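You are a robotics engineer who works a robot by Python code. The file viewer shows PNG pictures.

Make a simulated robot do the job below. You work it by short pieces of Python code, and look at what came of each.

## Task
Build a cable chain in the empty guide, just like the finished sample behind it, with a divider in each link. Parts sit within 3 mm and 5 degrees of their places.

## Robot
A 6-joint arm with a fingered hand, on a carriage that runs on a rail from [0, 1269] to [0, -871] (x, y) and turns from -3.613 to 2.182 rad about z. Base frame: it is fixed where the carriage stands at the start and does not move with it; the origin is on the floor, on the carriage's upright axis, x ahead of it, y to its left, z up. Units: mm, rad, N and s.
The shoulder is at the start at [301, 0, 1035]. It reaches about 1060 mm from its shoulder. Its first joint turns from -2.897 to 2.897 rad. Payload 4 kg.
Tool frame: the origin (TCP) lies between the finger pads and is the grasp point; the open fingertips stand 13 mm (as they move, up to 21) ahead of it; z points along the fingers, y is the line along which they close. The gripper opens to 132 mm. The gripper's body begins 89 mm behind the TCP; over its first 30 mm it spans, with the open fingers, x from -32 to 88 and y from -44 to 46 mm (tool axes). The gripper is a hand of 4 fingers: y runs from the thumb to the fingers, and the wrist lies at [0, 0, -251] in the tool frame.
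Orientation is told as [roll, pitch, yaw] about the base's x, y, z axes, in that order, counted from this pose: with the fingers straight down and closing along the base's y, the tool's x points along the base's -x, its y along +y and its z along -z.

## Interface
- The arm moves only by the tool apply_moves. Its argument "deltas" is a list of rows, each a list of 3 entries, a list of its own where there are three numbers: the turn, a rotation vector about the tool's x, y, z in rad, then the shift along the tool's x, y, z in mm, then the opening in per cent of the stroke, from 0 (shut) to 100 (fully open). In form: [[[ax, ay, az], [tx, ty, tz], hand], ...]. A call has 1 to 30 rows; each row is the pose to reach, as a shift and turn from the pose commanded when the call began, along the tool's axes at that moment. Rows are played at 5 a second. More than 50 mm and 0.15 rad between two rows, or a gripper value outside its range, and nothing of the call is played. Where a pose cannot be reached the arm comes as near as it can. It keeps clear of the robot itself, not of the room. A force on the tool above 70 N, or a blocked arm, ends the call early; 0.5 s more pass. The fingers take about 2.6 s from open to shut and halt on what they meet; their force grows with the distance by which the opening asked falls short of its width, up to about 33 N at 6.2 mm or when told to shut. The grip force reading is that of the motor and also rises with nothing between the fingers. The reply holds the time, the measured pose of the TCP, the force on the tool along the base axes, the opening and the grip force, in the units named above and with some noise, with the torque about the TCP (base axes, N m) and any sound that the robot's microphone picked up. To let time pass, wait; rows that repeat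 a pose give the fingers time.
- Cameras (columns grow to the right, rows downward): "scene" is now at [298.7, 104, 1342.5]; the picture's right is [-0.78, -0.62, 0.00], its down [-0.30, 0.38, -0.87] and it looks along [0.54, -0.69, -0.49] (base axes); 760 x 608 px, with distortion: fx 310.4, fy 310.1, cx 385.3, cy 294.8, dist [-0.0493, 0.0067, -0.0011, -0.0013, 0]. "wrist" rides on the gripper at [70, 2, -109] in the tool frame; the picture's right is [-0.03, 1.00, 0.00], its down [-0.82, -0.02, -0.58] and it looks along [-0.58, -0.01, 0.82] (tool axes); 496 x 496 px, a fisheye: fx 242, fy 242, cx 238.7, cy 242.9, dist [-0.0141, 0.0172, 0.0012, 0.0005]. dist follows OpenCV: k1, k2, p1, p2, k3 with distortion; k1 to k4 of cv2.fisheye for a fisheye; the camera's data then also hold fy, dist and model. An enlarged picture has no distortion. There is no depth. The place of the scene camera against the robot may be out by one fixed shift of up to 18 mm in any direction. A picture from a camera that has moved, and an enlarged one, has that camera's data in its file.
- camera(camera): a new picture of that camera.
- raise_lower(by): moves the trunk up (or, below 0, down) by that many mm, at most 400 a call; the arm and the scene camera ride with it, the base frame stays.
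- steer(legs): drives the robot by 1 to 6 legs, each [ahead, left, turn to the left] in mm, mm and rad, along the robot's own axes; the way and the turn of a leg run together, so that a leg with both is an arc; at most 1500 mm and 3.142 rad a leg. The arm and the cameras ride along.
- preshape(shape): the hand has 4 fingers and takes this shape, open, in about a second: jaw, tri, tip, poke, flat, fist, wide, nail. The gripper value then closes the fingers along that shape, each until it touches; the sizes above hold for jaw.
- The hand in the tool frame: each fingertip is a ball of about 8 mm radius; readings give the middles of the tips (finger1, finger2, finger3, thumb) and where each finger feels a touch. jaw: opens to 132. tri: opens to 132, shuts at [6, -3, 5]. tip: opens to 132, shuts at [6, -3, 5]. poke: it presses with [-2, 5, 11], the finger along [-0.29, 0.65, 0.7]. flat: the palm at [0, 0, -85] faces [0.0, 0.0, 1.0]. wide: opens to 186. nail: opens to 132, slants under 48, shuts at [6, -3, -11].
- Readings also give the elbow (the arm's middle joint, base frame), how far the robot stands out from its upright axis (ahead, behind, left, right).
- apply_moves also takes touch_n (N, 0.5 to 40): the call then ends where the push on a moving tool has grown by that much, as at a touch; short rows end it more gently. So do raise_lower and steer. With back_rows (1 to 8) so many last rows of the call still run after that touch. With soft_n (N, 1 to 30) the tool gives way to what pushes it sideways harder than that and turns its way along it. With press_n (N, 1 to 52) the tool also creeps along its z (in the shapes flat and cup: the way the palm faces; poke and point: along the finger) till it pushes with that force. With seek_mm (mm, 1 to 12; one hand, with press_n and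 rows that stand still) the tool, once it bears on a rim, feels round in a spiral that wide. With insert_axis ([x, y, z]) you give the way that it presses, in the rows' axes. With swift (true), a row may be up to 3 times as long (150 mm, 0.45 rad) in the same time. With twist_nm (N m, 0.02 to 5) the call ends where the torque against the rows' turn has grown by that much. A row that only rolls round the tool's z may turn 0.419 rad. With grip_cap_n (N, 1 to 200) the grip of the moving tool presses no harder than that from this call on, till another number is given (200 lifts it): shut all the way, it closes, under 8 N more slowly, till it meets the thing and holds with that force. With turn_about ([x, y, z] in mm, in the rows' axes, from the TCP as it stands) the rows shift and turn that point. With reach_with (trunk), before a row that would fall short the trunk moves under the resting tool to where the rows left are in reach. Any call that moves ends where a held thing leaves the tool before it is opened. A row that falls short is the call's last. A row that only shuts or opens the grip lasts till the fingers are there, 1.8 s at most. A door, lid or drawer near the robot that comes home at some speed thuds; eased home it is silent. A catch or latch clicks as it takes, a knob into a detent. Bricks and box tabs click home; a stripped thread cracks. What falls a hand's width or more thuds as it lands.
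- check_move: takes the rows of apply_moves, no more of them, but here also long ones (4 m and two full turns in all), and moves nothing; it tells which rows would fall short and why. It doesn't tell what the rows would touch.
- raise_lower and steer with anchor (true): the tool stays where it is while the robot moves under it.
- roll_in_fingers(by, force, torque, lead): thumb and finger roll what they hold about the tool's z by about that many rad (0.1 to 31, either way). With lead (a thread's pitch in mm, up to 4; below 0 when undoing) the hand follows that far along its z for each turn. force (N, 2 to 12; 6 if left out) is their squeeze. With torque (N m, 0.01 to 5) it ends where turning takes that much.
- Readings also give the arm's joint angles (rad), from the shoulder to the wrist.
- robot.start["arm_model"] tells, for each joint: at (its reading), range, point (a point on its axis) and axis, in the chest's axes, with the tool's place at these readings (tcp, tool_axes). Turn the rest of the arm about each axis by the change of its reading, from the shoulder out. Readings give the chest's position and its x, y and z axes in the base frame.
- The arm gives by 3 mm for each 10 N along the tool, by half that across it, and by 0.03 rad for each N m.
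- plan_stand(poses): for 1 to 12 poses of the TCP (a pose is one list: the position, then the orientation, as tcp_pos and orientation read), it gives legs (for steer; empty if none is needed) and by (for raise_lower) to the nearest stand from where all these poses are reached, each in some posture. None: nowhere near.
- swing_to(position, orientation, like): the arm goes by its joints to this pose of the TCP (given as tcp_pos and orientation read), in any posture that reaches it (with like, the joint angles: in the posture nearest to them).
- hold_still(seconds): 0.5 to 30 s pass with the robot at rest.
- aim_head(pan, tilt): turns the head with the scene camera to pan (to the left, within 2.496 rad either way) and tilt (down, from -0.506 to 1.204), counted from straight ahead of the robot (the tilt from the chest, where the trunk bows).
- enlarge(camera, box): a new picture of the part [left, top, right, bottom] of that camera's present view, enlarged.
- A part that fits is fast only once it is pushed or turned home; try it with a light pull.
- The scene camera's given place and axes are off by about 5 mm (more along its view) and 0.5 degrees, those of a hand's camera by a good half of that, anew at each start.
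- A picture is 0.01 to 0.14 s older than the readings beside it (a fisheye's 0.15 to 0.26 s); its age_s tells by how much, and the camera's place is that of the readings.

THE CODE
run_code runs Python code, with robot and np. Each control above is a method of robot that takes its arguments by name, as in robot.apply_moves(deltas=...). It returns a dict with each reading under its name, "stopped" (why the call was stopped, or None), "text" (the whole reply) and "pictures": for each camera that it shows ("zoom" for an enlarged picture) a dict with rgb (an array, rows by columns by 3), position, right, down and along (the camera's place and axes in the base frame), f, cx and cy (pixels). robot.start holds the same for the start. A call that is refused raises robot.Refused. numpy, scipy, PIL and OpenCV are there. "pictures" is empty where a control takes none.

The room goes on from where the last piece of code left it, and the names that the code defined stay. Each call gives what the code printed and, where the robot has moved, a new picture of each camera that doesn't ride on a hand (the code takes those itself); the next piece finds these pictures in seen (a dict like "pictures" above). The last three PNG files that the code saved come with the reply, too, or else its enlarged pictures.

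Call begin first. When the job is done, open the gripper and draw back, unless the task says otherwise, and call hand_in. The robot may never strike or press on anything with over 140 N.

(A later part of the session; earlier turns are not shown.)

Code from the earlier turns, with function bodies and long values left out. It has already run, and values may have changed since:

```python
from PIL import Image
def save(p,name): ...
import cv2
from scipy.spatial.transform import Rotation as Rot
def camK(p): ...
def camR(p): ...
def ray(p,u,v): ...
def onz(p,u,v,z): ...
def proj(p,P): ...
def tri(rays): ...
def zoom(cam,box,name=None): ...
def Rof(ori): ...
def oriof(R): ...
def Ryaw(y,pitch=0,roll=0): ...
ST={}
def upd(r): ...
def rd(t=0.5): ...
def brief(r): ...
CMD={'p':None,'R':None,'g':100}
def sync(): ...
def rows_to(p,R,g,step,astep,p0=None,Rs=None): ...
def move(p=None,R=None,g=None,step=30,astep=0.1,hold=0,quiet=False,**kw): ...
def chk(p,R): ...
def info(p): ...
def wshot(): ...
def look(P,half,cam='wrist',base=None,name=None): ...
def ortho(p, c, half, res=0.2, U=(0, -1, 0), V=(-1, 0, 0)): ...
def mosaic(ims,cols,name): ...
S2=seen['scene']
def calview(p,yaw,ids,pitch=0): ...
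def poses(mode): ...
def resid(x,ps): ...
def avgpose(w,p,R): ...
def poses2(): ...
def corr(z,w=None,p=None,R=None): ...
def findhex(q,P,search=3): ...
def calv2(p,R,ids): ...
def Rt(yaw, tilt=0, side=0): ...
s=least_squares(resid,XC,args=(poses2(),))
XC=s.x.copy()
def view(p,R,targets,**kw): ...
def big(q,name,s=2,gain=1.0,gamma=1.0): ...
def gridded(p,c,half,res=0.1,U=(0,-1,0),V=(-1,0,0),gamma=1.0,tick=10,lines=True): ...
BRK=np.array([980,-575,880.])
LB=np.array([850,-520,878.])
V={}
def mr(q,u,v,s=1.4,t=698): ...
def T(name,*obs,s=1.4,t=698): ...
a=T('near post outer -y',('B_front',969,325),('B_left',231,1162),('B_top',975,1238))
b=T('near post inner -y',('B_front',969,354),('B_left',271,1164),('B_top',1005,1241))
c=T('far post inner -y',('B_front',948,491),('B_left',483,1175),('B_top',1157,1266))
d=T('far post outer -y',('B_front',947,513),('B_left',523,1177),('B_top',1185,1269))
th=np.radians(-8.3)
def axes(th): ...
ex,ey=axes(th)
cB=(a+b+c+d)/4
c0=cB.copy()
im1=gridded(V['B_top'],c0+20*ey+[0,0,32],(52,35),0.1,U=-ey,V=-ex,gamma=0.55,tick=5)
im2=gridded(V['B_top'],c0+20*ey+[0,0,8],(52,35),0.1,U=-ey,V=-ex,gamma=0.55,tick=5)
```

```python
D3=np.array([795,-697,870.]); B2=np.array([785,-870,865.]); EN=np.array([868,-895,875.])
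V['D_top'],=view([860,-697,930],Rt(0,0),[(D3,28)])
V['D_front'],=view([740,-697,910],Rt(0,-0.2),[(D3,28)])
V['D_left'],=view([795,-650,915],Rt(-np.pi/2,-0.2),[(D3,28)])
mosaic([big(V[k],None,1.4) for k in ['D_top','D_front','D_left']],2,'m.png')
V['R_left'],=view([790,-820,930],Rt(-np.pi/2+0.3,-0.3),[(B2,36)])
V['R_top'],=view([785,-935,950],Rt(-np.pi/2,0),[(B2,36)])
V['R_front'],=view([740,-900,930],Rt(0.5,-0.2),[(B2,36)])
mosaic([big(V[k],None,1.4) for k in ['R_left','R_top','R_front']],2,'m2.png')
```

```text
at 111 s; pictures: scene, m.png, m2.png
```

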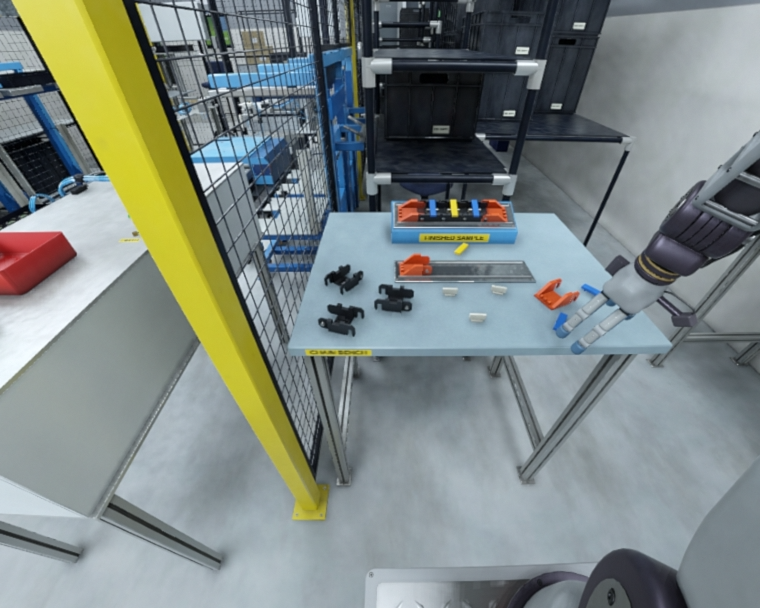

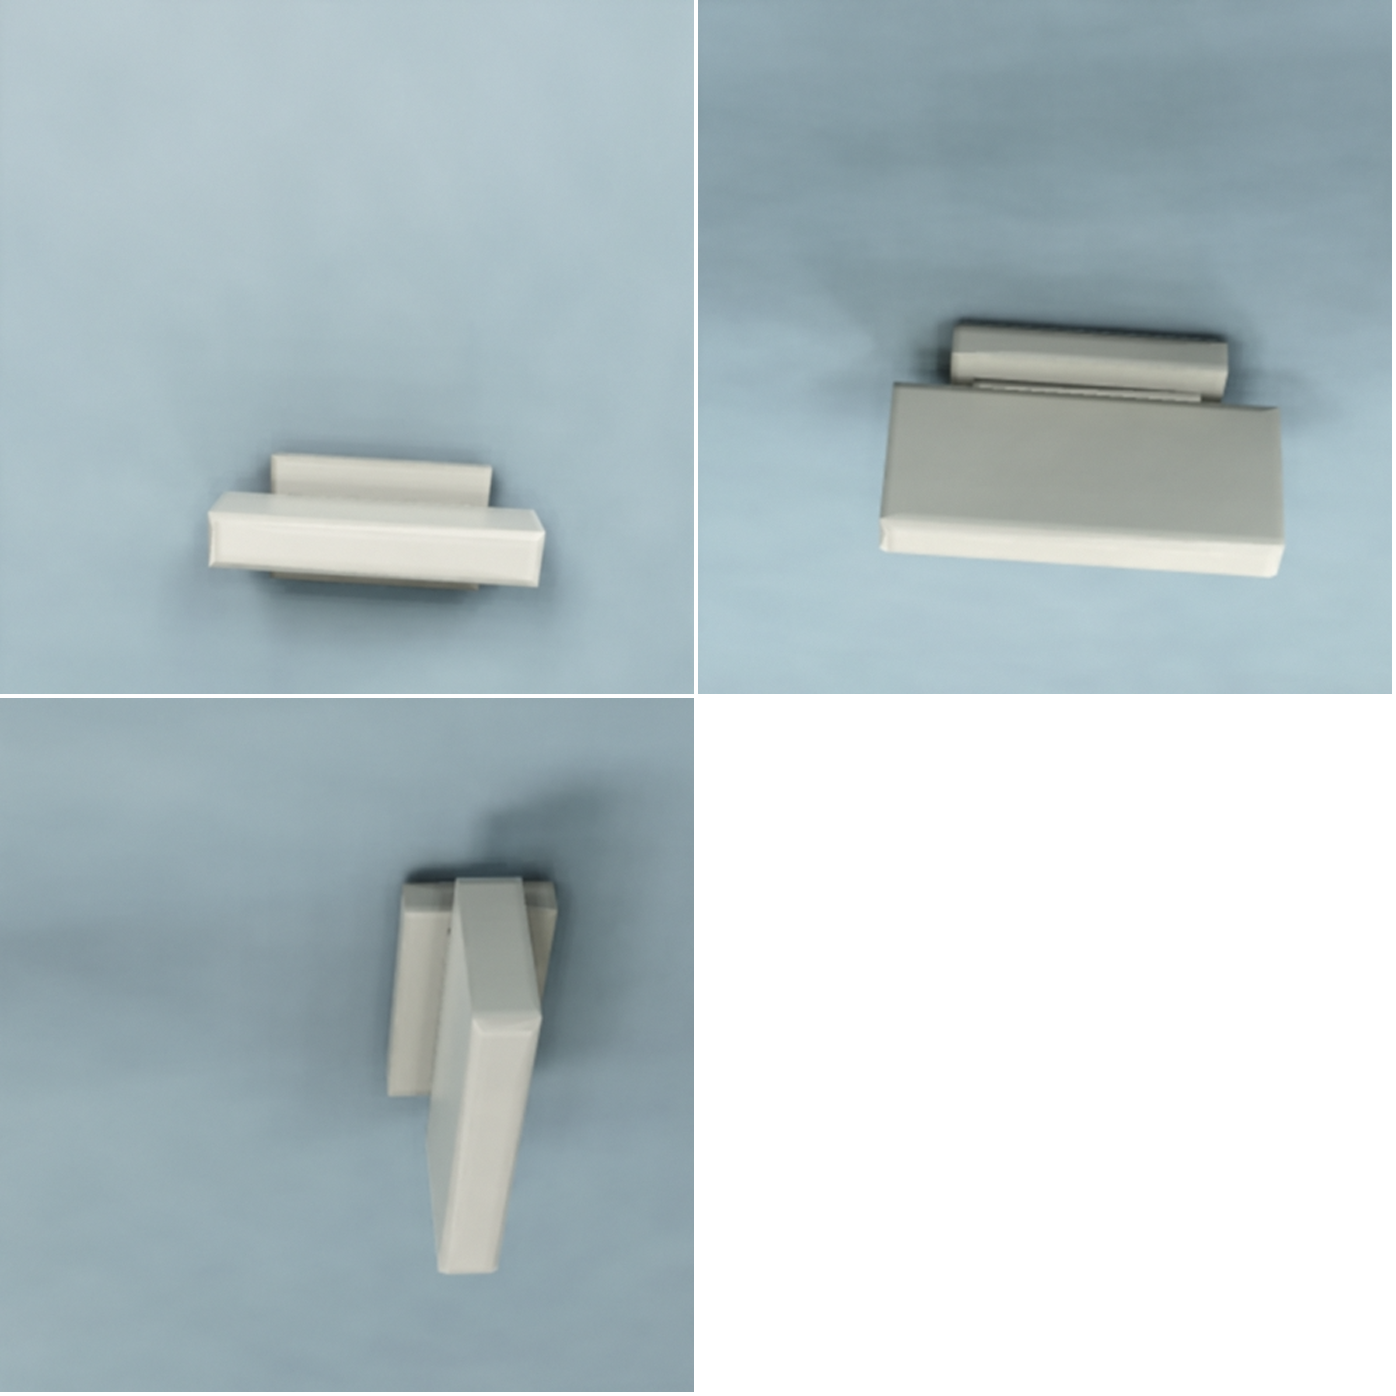

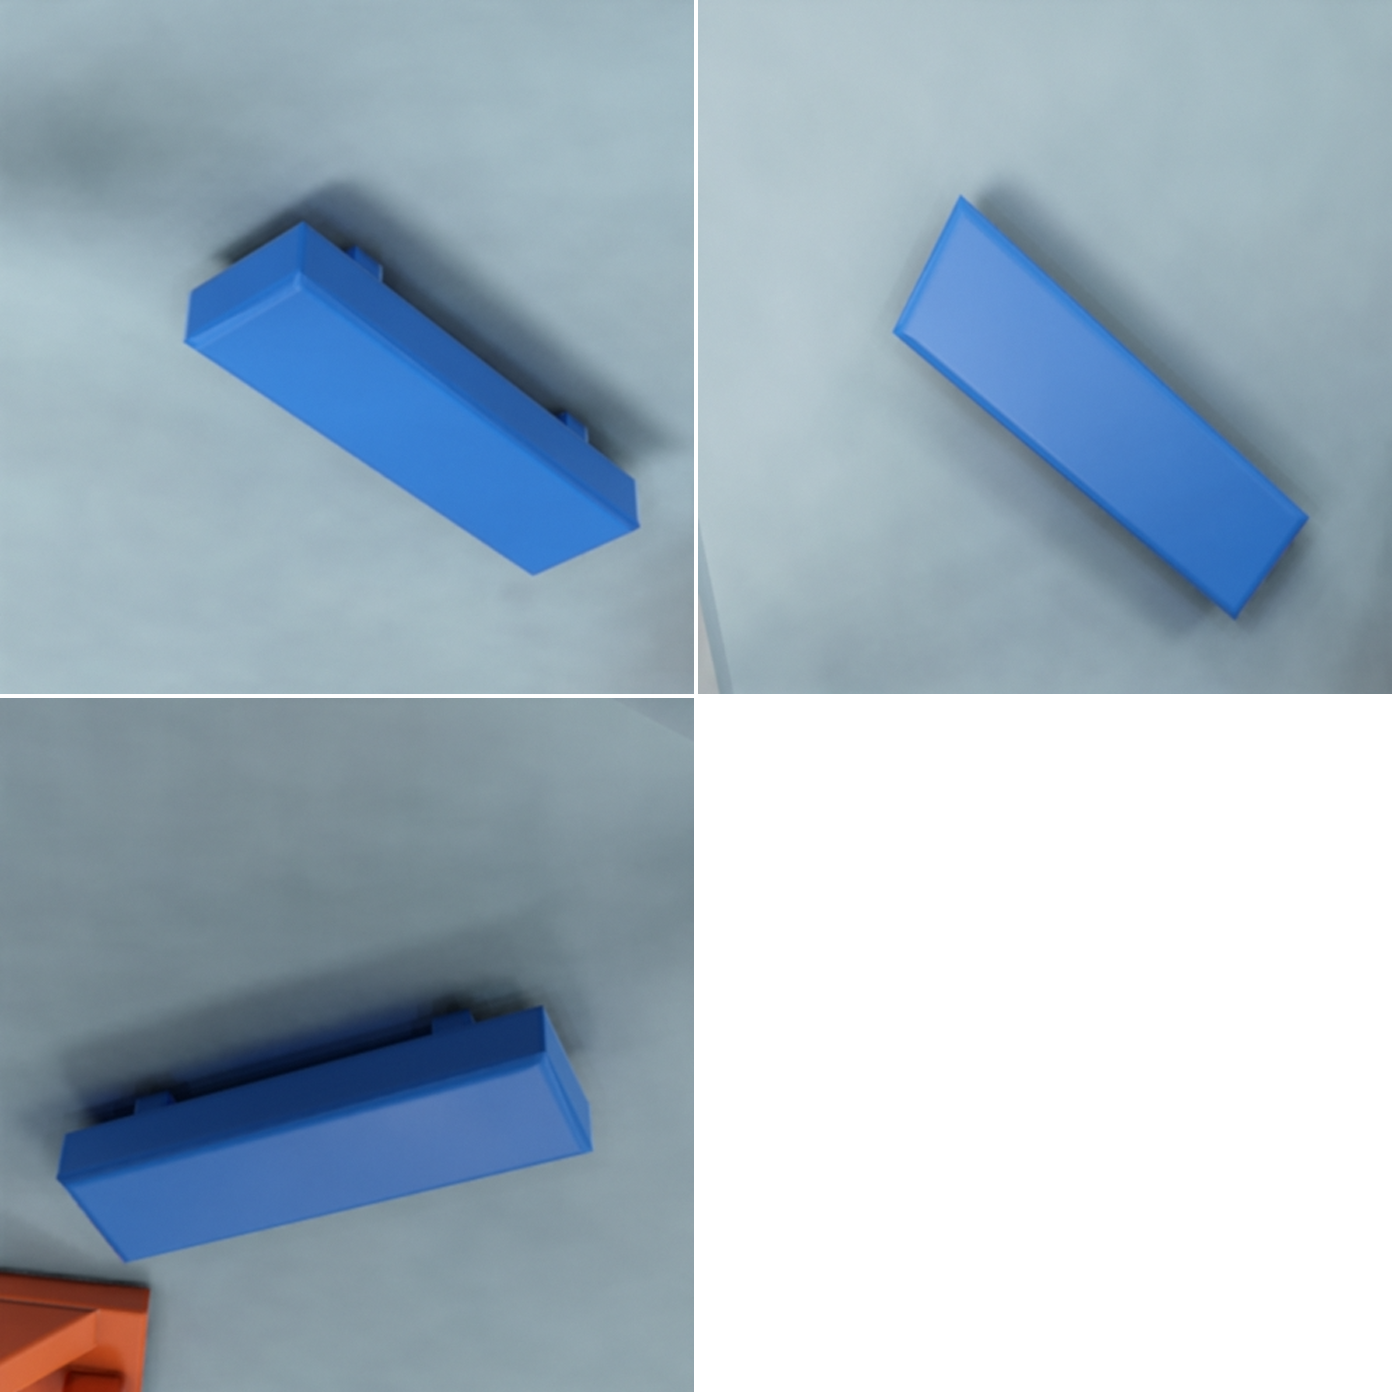

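```python
d1=T('div top -y -x',('D_top',209,513),('D_front',880,520),('D_left',438,1272))
d2=T('div top -y +x',('D_top',209,566),('D_front',881,550),('D_left',498,1271))
d3=T('div top +y -x',('D_top',544,531),('D_front',1284,544),('D_left',472,1019))
d4=T('div top +y +x',('D_top',539,587),('D_front',1277,575),('D_left',541,1018))
print(np.linalg.norm(d1-d3),np.linalg.norm(d3-d4))
T('div wall bottom +y -x',('D_top',533,510),('D_front',1279,408),('D_left',456,878))
f1=T('foot top +y -x',('D_top',492,467),('D_front',1228,368),('D_left',403,911))
f2=T('foot top -y -x',('D_top',271,456),('D_front',951,351),('D_left',388,1095))
T('foot bot +y -x',('D_front',1227,343),('D_left',404,884))
print(np.linalg.norm(f1-f2), onz(V['D_left'],(557+.5)/1.4-.5,(910-698+.5)/1.4-.5,f1[2]))
r1=T('bar a',('R_left',185,341),('R_top',893,331),('R_front',545,1052))
r2=T('bar b',('R_left',300,273),('R_top',961,196),('R_front',592,1151))
r3=T('bar c',('R_left',640,527),('R_top',1308,518),('R_front',125,1263))
r4=T('bar d',('R_left',533,575),('R_top',1235,619),('R_front',57,1179))
r1=T('bar a',('R_left',185,341),('R_top',893,331),('R_front',57,1179))
r2=T('bar b',('R_left',300,273),('R_top',961,196),('R_front',125,1263))
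r3=T('bar c',('R_left',640,527),('R_top',1308,518),('R_front',592,1151))
r4=T('bar d',('R_left',533,575),('R_top',1235,619),('R_front',545,1052))
V['E_front'],=view([820,-900,960],Rt(0,0),[(EN,60)])
V['E_top'],=view([868,-960,970],Rt(-np.pi/2,0),[(EN,60)])
V['E_left'],=view([868,-840,960],Rt(-np.pi/2,0),[(EN,60)])
mosaic([big(V[k],None,1.4) for k in ['E_front','E_top','E_left']],2,'m.png')
```

```text
div top -y -x [ 801.424 -710.279  879.14 ] [0.23, 0.22, 0.07]
div top -y +x [ 806.333 -710.544  879.211] [0.39, 0.29, 0.22]
div top +y -x [ 803.178 -676.632  878.859] [0.31, 0.29, 0.12]
div top +y +x [ 808.191 -676.718  879.035] [0.24, 0.21, 0.09]
33.69465241404134 5.016762258742168
div wall bottom +y -x [ 803.285 -676.602  865.279] [0.33, 0.27, 0.1]
foot top +y -x [ 799.342 -681.33   864.073] [0.27, 0.27, 0.08]
foot top -y -x [ 798.217 -705.295  864.15 ] [0.23, 0.24, 0.09]
foot bot +y -x [ 799.642 -681.141  861.338] [0.1, 0.1]
23.991390730588925 [ 811.569 -682.157  864.073]
bar a [ 764.691 -858.405  871.711] [0.61, 0.39, 0.51]
bar b [ 774.11  -845.876  871.757] [0.55, 0.44, 0.48]
bar c [ 818.708 -878.903  871.967] [0.73, 0.67, 0.49]
bar d [ 809.407 -891.576  871.89 ] [0.68, 0.47, 0.46]
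bar a [ 773.506 -873.553  877.639] [16.24, 17.16, 30.72]
bar b [ 783.192 -861.473  876.88 ] [16.26, 17.43, 30.86]
bar c [ 801.201 -860.55   880.175] [12.5, 22.73, 32.19]
bar d [ 792.777 -872.642  879.449] [12.9, 22.41, 32.6]
at 119 s; pictures: scene, m.png
```

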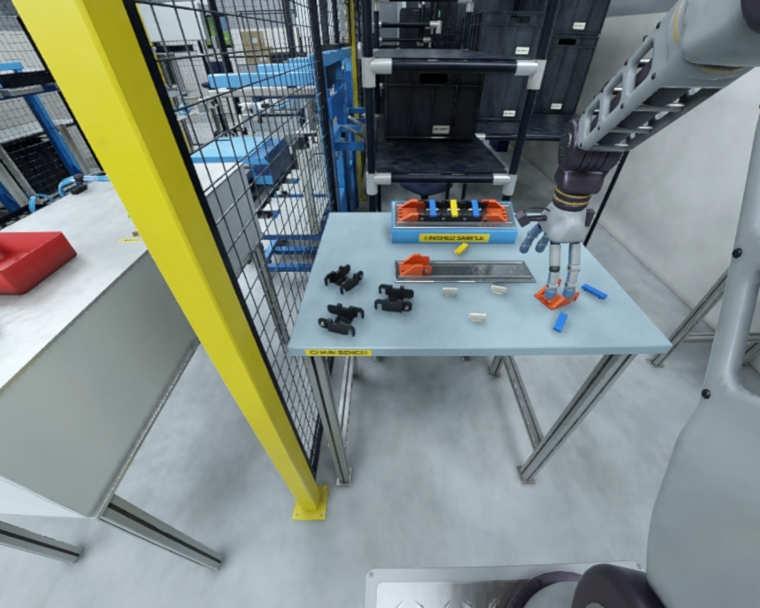

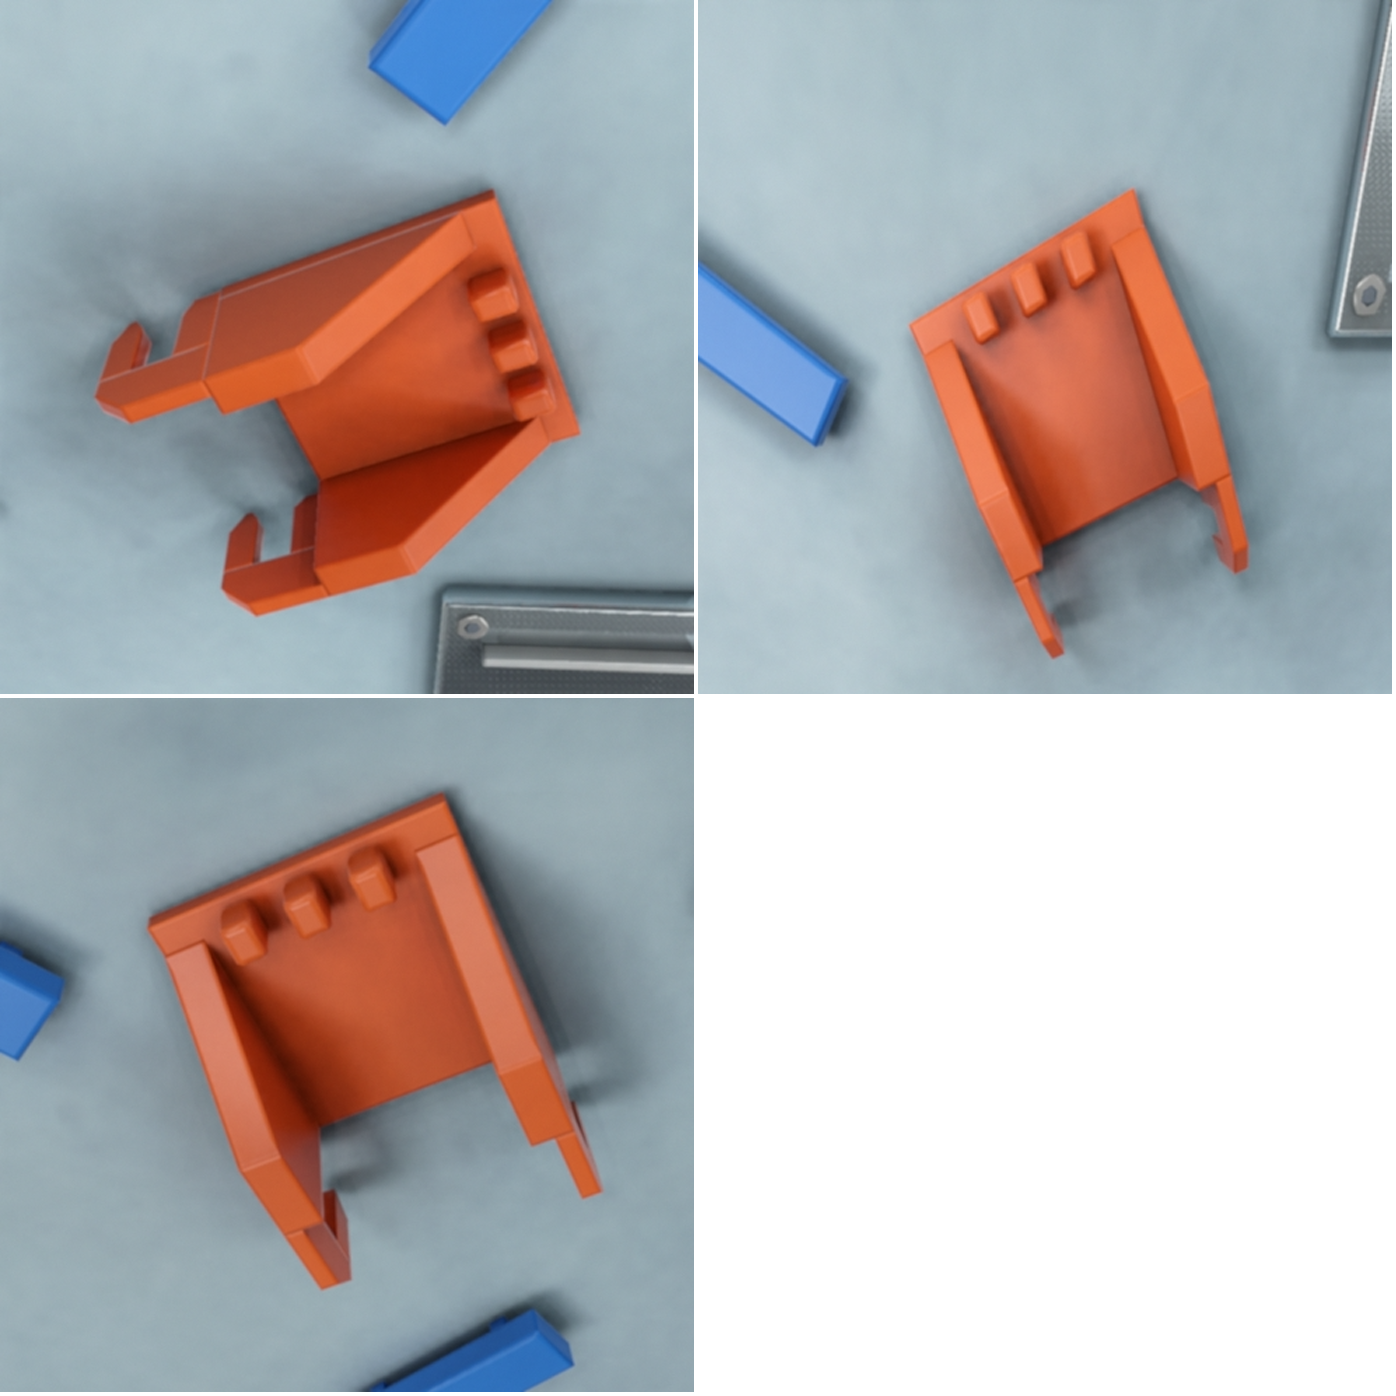

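```python
e1=T('floor corner near',('E_front',496,199),('E_top',910,325),('E_left',149,928))
e2=T('floor corner far',('E_front',580,434),('E_top',1134,190),('E_left',446,801))
e3=T('top near outer hookside',('E_front',204,381),('E_top',1014,581),('E_left',285,1235))
e4=T('top far outer hookside',('E_front',329,595),('E_top',1230,476),('E_left',571,1133))
e5=T('top near outer slope',('E_front',298,348),('E_top',980,505),('E_left',241,1169))
e6=T('top far outer slope',('E_front',416,573),('E_top',1209,384),('E_left',541,1060))
e7=T('near hook chamfer inner',('E_front',130,423),('E_top',1061,640))
print(np.linalg.norm(e1-e2),np.linalg.norm(e3-e4),np.linalg.norm(e1[:2]-e3[:2]),np.linalg.norm(e5[:2]-e3[:2]))
move([900,-750,1040],Rt(-np.pi/2),quiet=True)
chk([1060,-696,1030],Rt(-np.pi,0))
```

```text
floor corner near [ 834.549 -869.063  866.168] [0.39, 0.49, 0.49]
floor corner far [ 885.676 -847.354  865.796] [0.46, 0.46, 0.49]
top near outer hookside [ 855.517 -918.006  893.373] [0.23, 0.29, 0.36]
top far outer hookside [ 906.158 -896.715  893.232] [0.25, 0.4, 0.41]
top near outer slope [ 848.767 -901.983  892.865] [0.23, 0.23, 0.41]
top far outer slope [ 899.38  -880.211  893.497] [0.24, 0.31, 0.19]
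near hook chamfer inner [ 866.731 -932.565  891.518] [0.57, 0.57]
55.54718588675148 54.93468641723764 53.245265815920966 17.387390117042116
every row is in reach
fingertips at the last pose, as now bent (base frame): [[1073.0, -761.0, 1024.0], [1037.0, -761.0, 1021.0], [1035.0, -613.0, 1013.0], [1071.0, -613.0, 1016.0]]
at 120 s; pictures: scene
```

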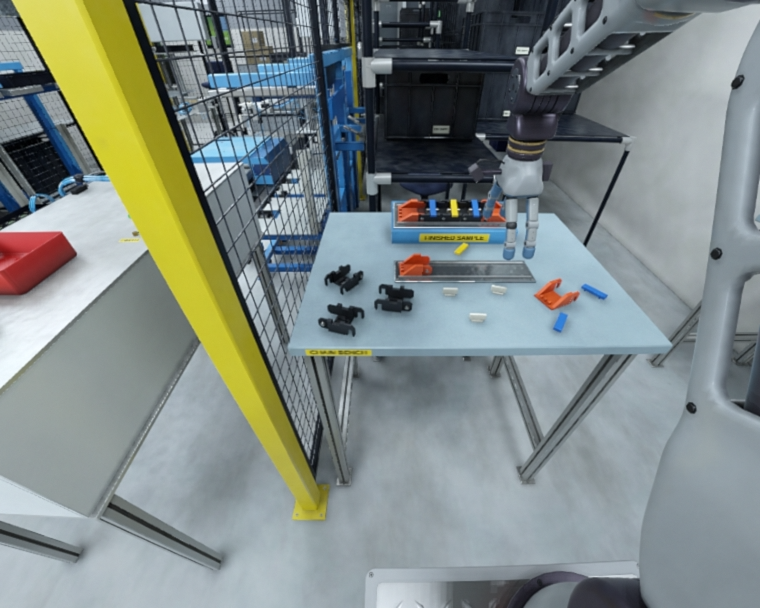

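```python
SM=np.array([1160,-696,930.])
V['S_top'],V['S_top1'],V['S_top2'],V['S_top3']=view([1120,-696,1030],Rt(-np.pi,0.35),[(SM,150),(SM+[0,60,0],45),(SM,45),(SM-[0,60,0],45)])
print(ST['r']['joint angles'],ST['p'])
V['S_f1'],V['S_f2'],V['S_f3']=view([1080,-696,1020],Rt(0,-0.2),[(SM+[0,70,0],50),(SM,50),(SM-[0,70,0],50)])
mosaic([big(V[k],None,1.4,gamma=0.75) for k in ['S_top','S_top1','S_top2','S_top3']],2,'m.png')
mosaic([big(V[k],None,1.4,gamma=0.75) for k in ['S_f1','S_f2','S_f3']],2,'m2.png')
```

```text
[-0.026, 0.817, 0.0, 0.96, -0.07, 0.956, 1.602] [1113.4 -684.7 1028. ]
at 132 s; pictures: scene, m.png, m2.png
```

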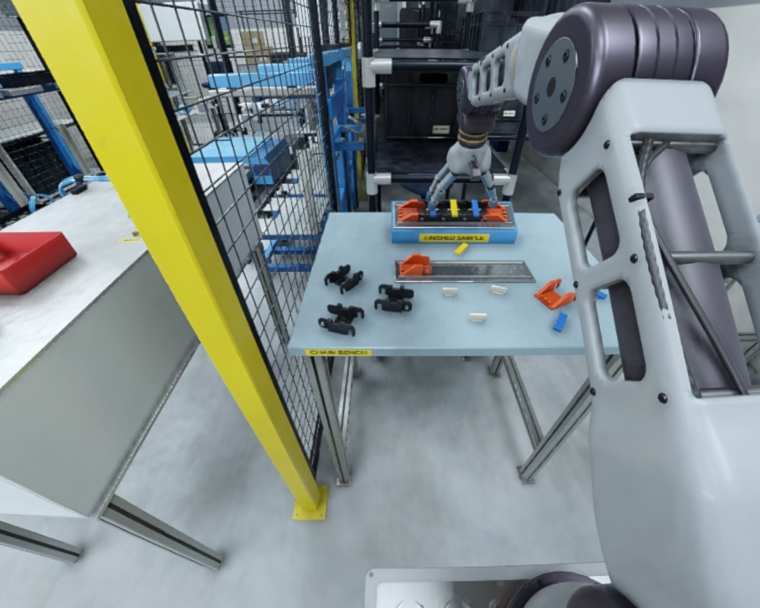

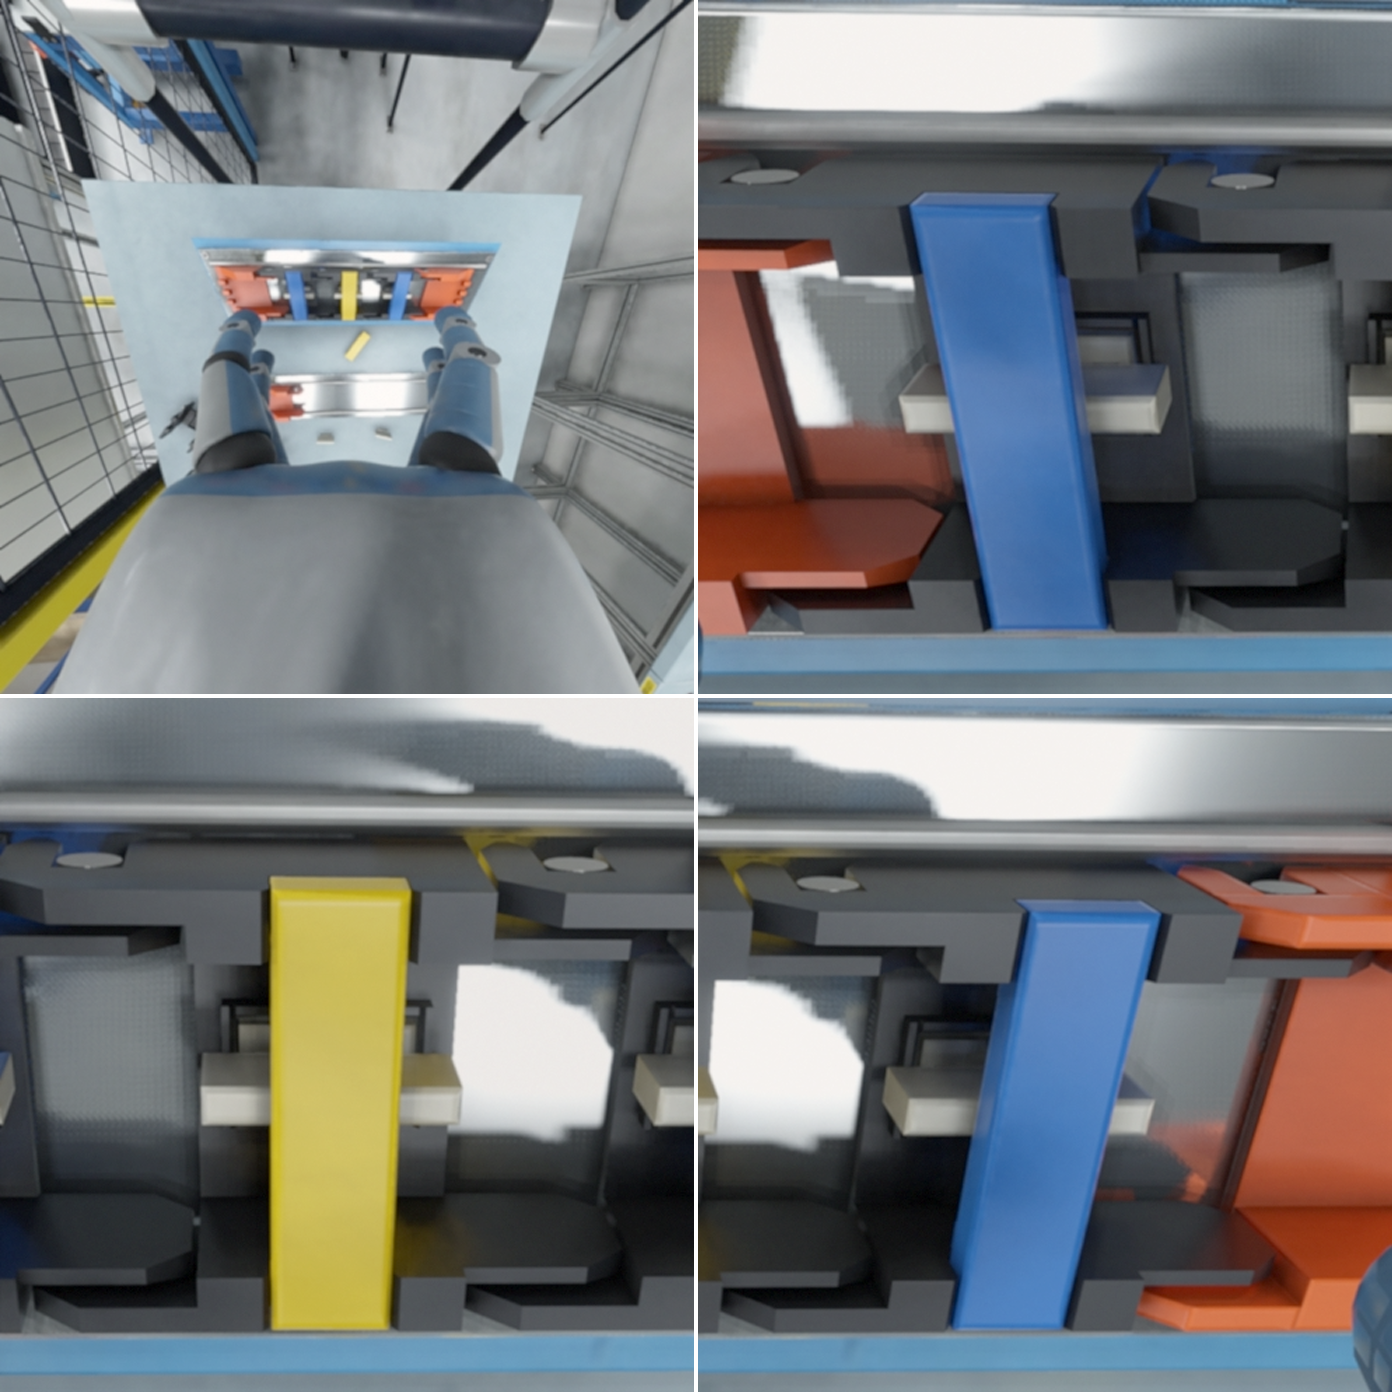

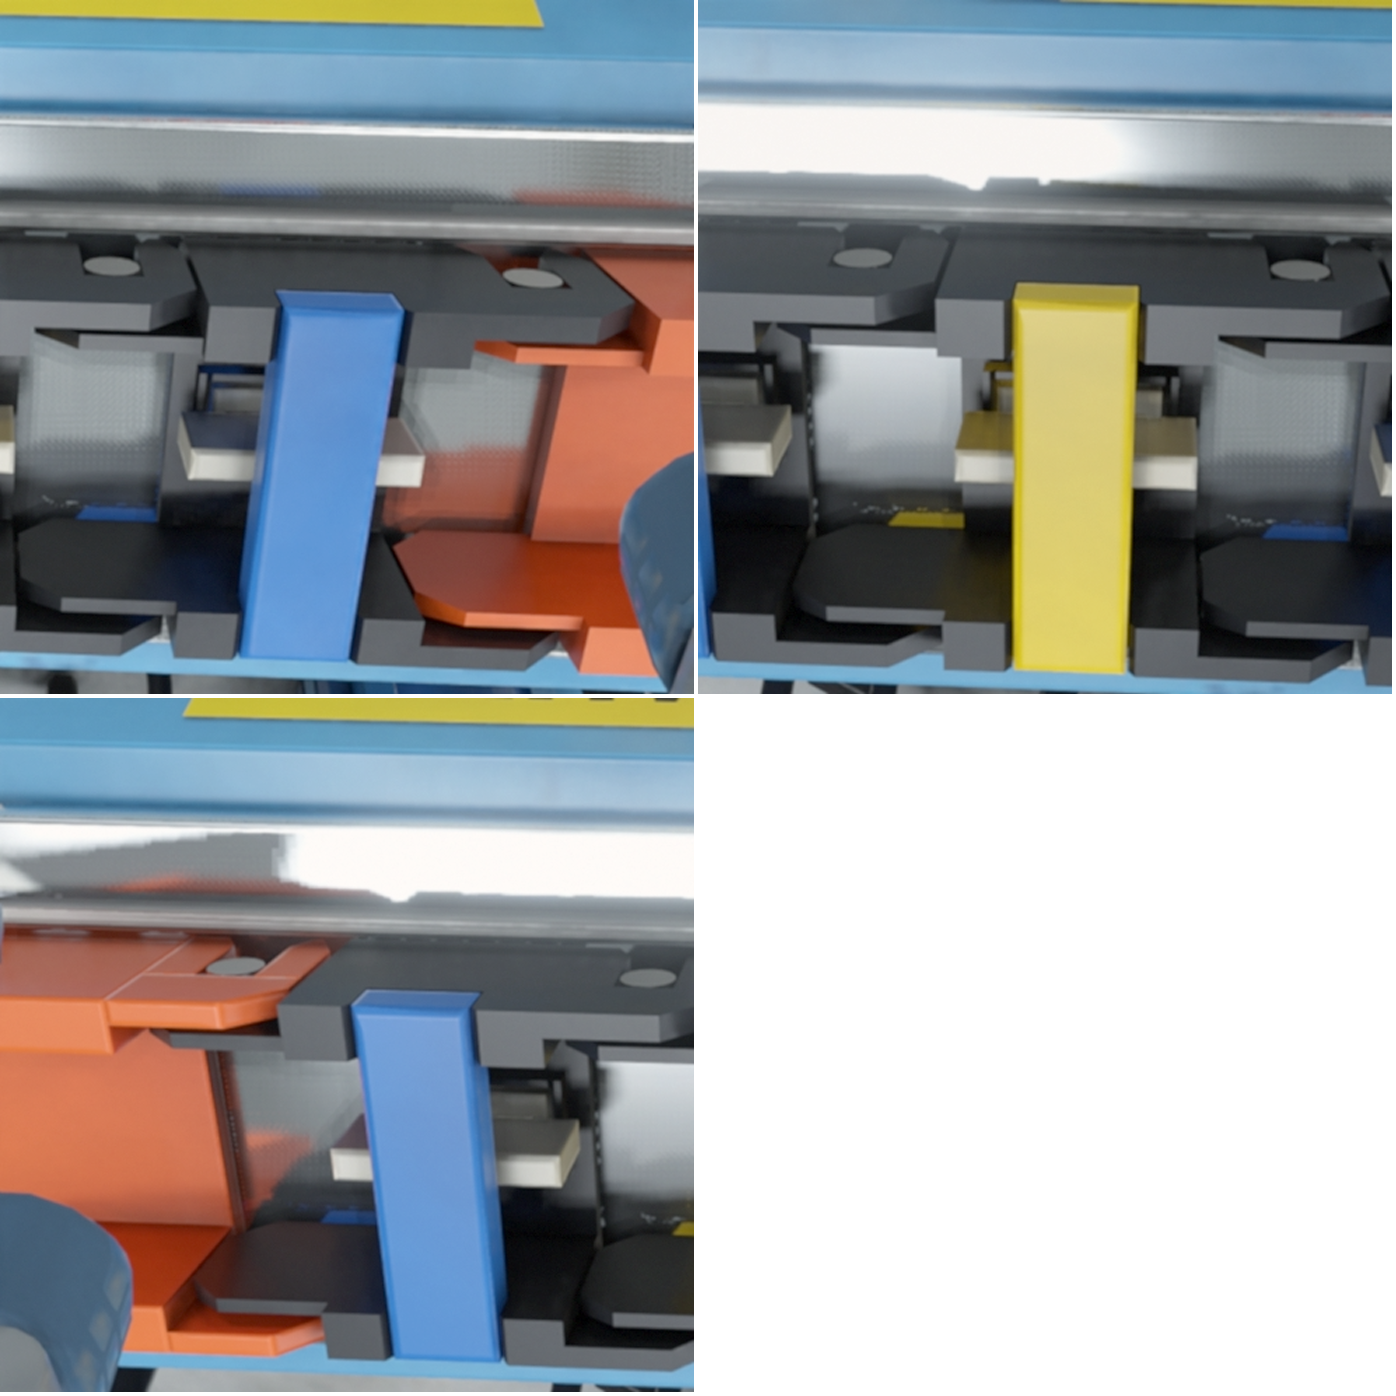

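```python
for k,q in V.items(): print(k,q['tcp'],oriof(q['Rt']))
print(ST['r']['text'])
```

```text
b_top [ 977.3 -633.   965.8] [ 0.064 -0.053 -1.559]
b_front [ 918.  -556.6  927.9] [-0.05  -0.066  0.014]
B_top0 [ 918.  -556.6  927.9] [-0.05  -0.066  0.014]
B_front [ 796.9 -517.5  918. ] [-0.05  -0.066  0.014]
B_left [ 847.3 -468.   918.5] [ 0.063 -0.053 -1.561]
B_top [ 849.1 -587.6  935.3] [ 0.063 -0.052 -1.559]
D_top [ 861.2 -696.5  911.6] [-0.051 -0.059  0.013]
D_front [ 741.1 -697.7  884.5] [-0.053 -0.264  0.027]
D_left [ 795.3 -650.5  890. ] [ 0.063 -0.254 -1.569]
R_left [ 793.7 -818.4  914.5] [ 0.043 -0.365 -1.272]
R_top [ 786.5 -934.2  940.1] [ 0.064 -0.054 -1.559]
R_front [ 743.  -900.1  915.2] [-0.078 -0.227  0.528]
E_front [ 821.8 -898.7  949.8] [-0.056 -0.062  0.011]
E_top [ 868.7 -957.7  966.5] [ 0.065 -0.056 -1.557]
E_left [ 869.1 -837.8  951.8] [ 0.065 -0.058 -1.556]
S_top [1113.4 -684.7 1028. ] [ 0.061  0.408 -3.102]
S_top1 [1113.4 -684.7 1028. ] [ 0.061  0.408 -3.102]
S_top2 [1113.4 -684.7 1028. ] [ 0.061  0.408 -3.102]
S_top3 [1113.4 -684.7 1028. ] [ 0.061  0.408 -3.102]
S_f1 [1074.8 -687.8 1015.9] [-0.054 -0.262  0.023]
S_f2 [1074.8 -687.8 1015.9] [-0.054 -0.262  0.023]
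S_f3 [1074.8 -687.8 1015.9] [-0.054 -0.262  0.023]
clock: 131.9
tcp_pos: [1074.8, -687.8, 1015.9]
orientation: [-0.054, -0.262, 0.023]
contact_force: [-0.2, 0.5, 1.0]
mean force: [0.12, 0.32, 0.06]
moment: [0.01, 0.01, 0.01]
grip_width: 131.9
finger_force: 0.0
shape: jaw
fingertips: [[17.9, 73.4, 4.8], [-18.7, 74.3, 4.9], [-17.7, -74.1, 5.6], [17.8, -73.3, 4.7]]
joint angles: [-0.026, 0.805, 0.0, 0.984, -0.061, 1.093, -1.539]
elbow: [633.1, -688.5, 1300.8]
joints allow a turn about the tool's z of: [4.538, -1.396]
trunk travel left (down, up): [-350.0, 278.0]
robot x, y, heading: [-3.3, -695.0, 0.006]
stands out: [1104.0, 300.0, 2196.0, 405.0]
chest position: [300.5, -694.6, 1034.3]
chest axes: [[1.0, 0.0033, 0.0], [-0.0033, 1.0, 0.0], [0.0, 0.0, 1.0]]
head pan, tilt: [-0.002, 0.7]
at 132 s; pictures: none, as the robot has not moved
```

```python
def move(p=None,R=None,g=None,step=30,astep=0.1,hold=0,quiet=False,free=True,**kw):
    p=CMD['p'].copy() if p is None else np.array(p,float); R=CMD['R'].copy() if R is None else R
    g=CMD['g'] if g is None else g
    while True:
        d,rv,n=rows_to(p,R,g,step,astep)
        m=min(n,30-hold)
        rows=[[(rv*(i+1)/n).tolist(),(d*(i+1)/n).tolist(),float(g)] for i in range(m)]
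        if m==n: rows+= [rows[-1]]*hold
        r=upd(robot.apply_moves(deltas=rows,**kw)); CMD['g']=g
        if r['stopped'] or kw.get('press_n') or kw.get('soft_n'):
            sync(); 
            if quiet and r['stopped']: brief(r)
            break
        CMD['p']=CMD['p']+CMD['R']@(d*m/n); CMD['R']=CMD['R']@Rot.from_rotvec(rv*m/n).as_matrix()
        ep=ST['p']-CMD['p']; er=Rot.from_matrix(ST['R']@CMD['R'].T).as_rotvec()
        if free:
            if np.linalg.norm(ep)>4 or np.linalg.norm(er)>0.025:
                print('!! off by',ep,er); brief(r); sync(); raise RuntimeError('fell short')
            if np.linalg.norm(d)>5:
                CMD['p']=CMD['p']+0.3*ep; CMD['R']=Rot.from_rotvec(0.3*er).as_matrix()@CMD['R']
        if m==n: break
    if not quiet: brief(r)
    return r
sync()
move([1000,-696,1050],Rt(0),hold=2)
move([700,-900,1100],Rt(0),hold=2)
S3=robot.camera(camera='scene')['pictures']['scene']; ST['S']=S3
A=np.asarray(S2['rgb'])[240:345,310:620]; B=np.asarray(S3['rgb'])[240:345,310:620]
D=np.clip(np.abs(A.astype(int)-B.astype(int))*4,0,255).astype(np.uint8)
mosaic([cv2.resize(x.astype(np.uint8),None,fx=4,fy=4,interpolation=cv2.INTER_CUBIC) for x in (A,B,D)],1,'m.png')
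```

```text
t 133.0 p [ 999.3 -694.3 1049. ] ori [ 0.001 -0.004  0.004] F [-0.65  0.05 -0.08] M [-0.03  0.02  0.  ] w 131.9 gf 0.1 stop None
   >> joints allow a turn about the tool's z of: [4.538, -1.396]
t 136.3 p [ 701.1 -897.8 1103. ] ori [-0.006  0.001  0.004] F [-0.66 -0.4   0.1 ] M [-0.01  0.   -0.03] w 131.9 gf 0.0 stop None
   >> joints allow a turn about the tool's z of: [5.061, -0.873]
at 136 s; pictures: scene, m.png
```

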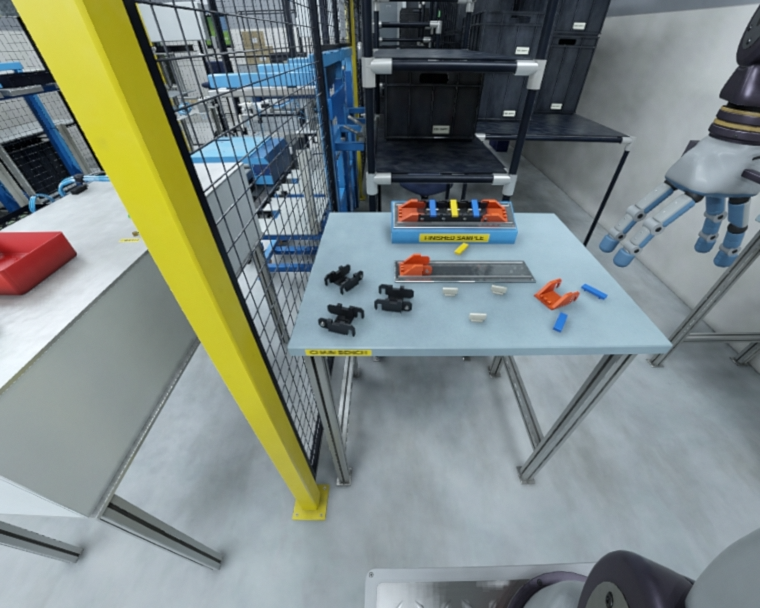

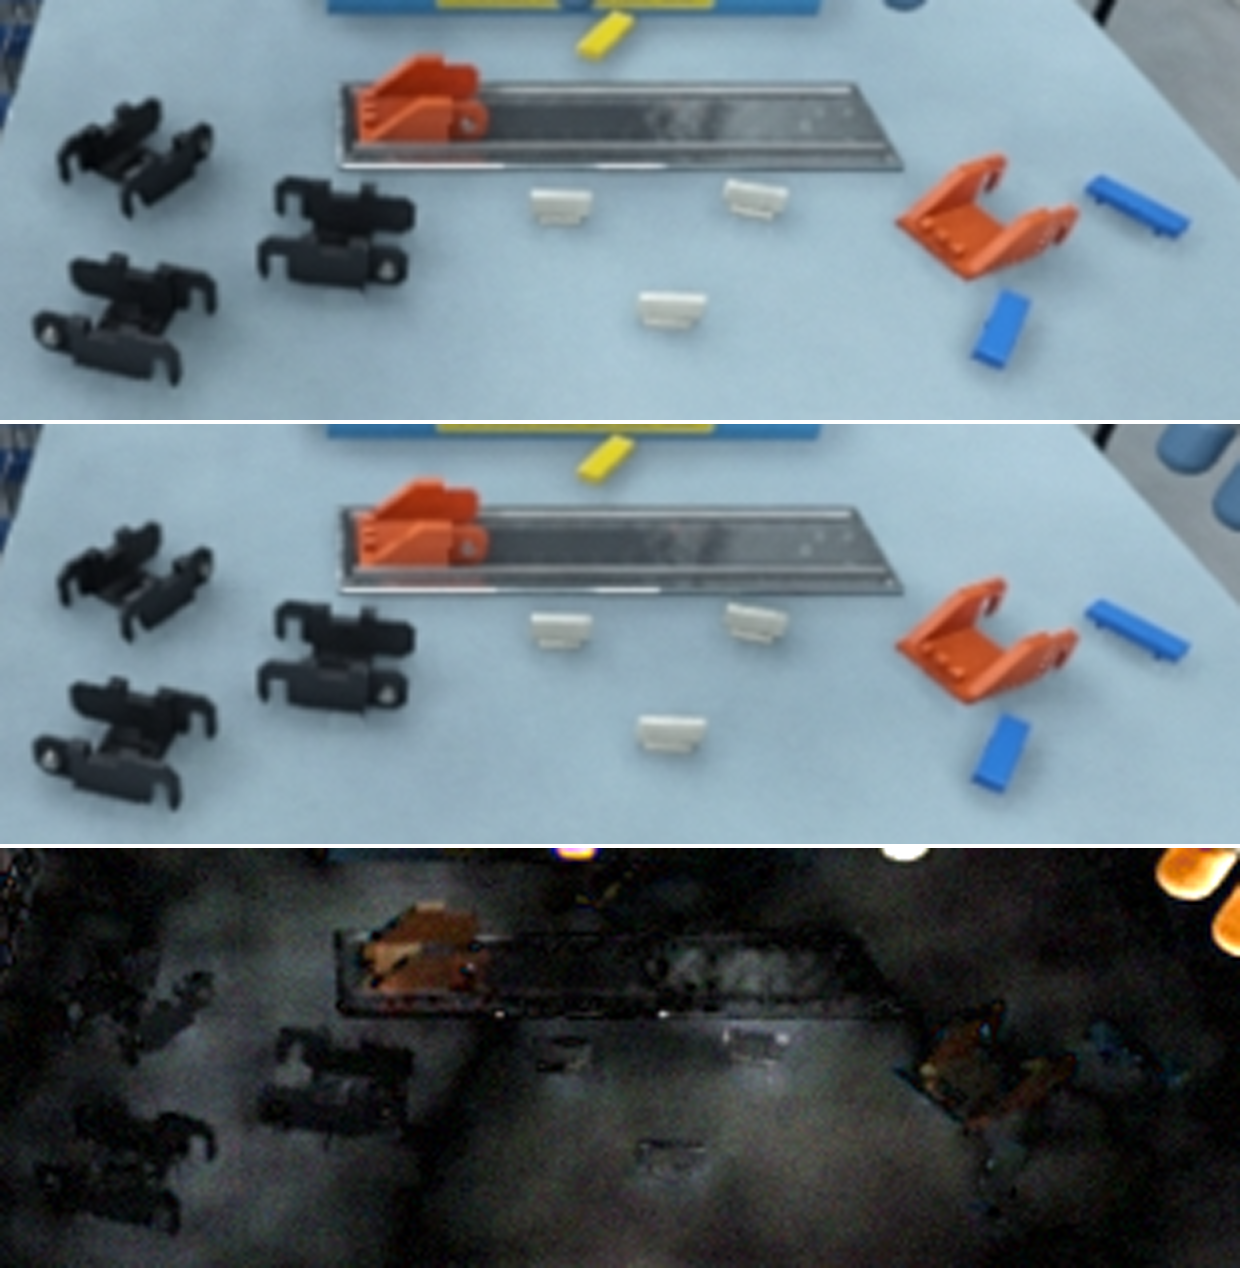

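```python
robot.aim_head(pan=-0.3,tilt=0.45)
move([720,-680,1220],Rt(0.0),hold=2)
def sshot():
    p=robot.camera(camera='scene')['pictures']['scene']; ST['S']=p; return p
def slook(P,h,name=None): return look(P,h,cam='scene',name=name)
ims=[];wi=[]
for sh,g in [('jaw',42),('tip',4),('nail',4),('nail',26)]:
    r=upd(robot.preshape(shape=sh)); CMD['g']=100
    r=move(g=g,hold=12,quiet=True); print(sh,r['grip_width'],r['fingertips'],r['finger_force'])
    sshot(); z=slook(ST['p']+[0,0,40],75)
    ims.append(gridded(z,ST['p']+[0,0,40],(75,70),0.22,V=(0,0,-1),lines=False)); wi.append(wshot()['rgb'])
mosaic(ims,2,'m.png'); mosaic(wi,2,'m2.png')
```

```text
t 139.7 p [ 721.1 -678.6 1219.1] ori [-0.004 -0.001  0.002] F [-0.3  0.6  0.6] M [ 0.01 -0.05  0.  ] w 131.9 gf 0.0 stop None
   >> joints allow a turn about the tool's z of: [4.538, -1.396]
jaw 55.5 [[18.1, 36.4, 4.6], [-17.7, 36.2, 5.5], [-17.6, -35.2, 4.9], [17.7, -35.5, 5.2]] 0.0
tip 5.7 [[18.0, 10.2, 4.9], [-18.7, 9.9, 5.2], [-17.9, -10.1, 5.2], [18.3, -10.9, 4.8]] 0.1
nail 5.1 [[17.4, 11.4, -11.3], [-18.2, 11.5, -10.5], [-17.8, -11.3, -11.3], [18.8, -10.7, -11.0]] 0.0
nail 34.7 [[18.1, 25.7, -11.3], [-18.2, 25.4, -11.4], [-17.7, -25.5, -10.0], [18.1, -25.7, -11.4]] 0.0
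at 163 s; pictures: scene, m.png, m2.png
```

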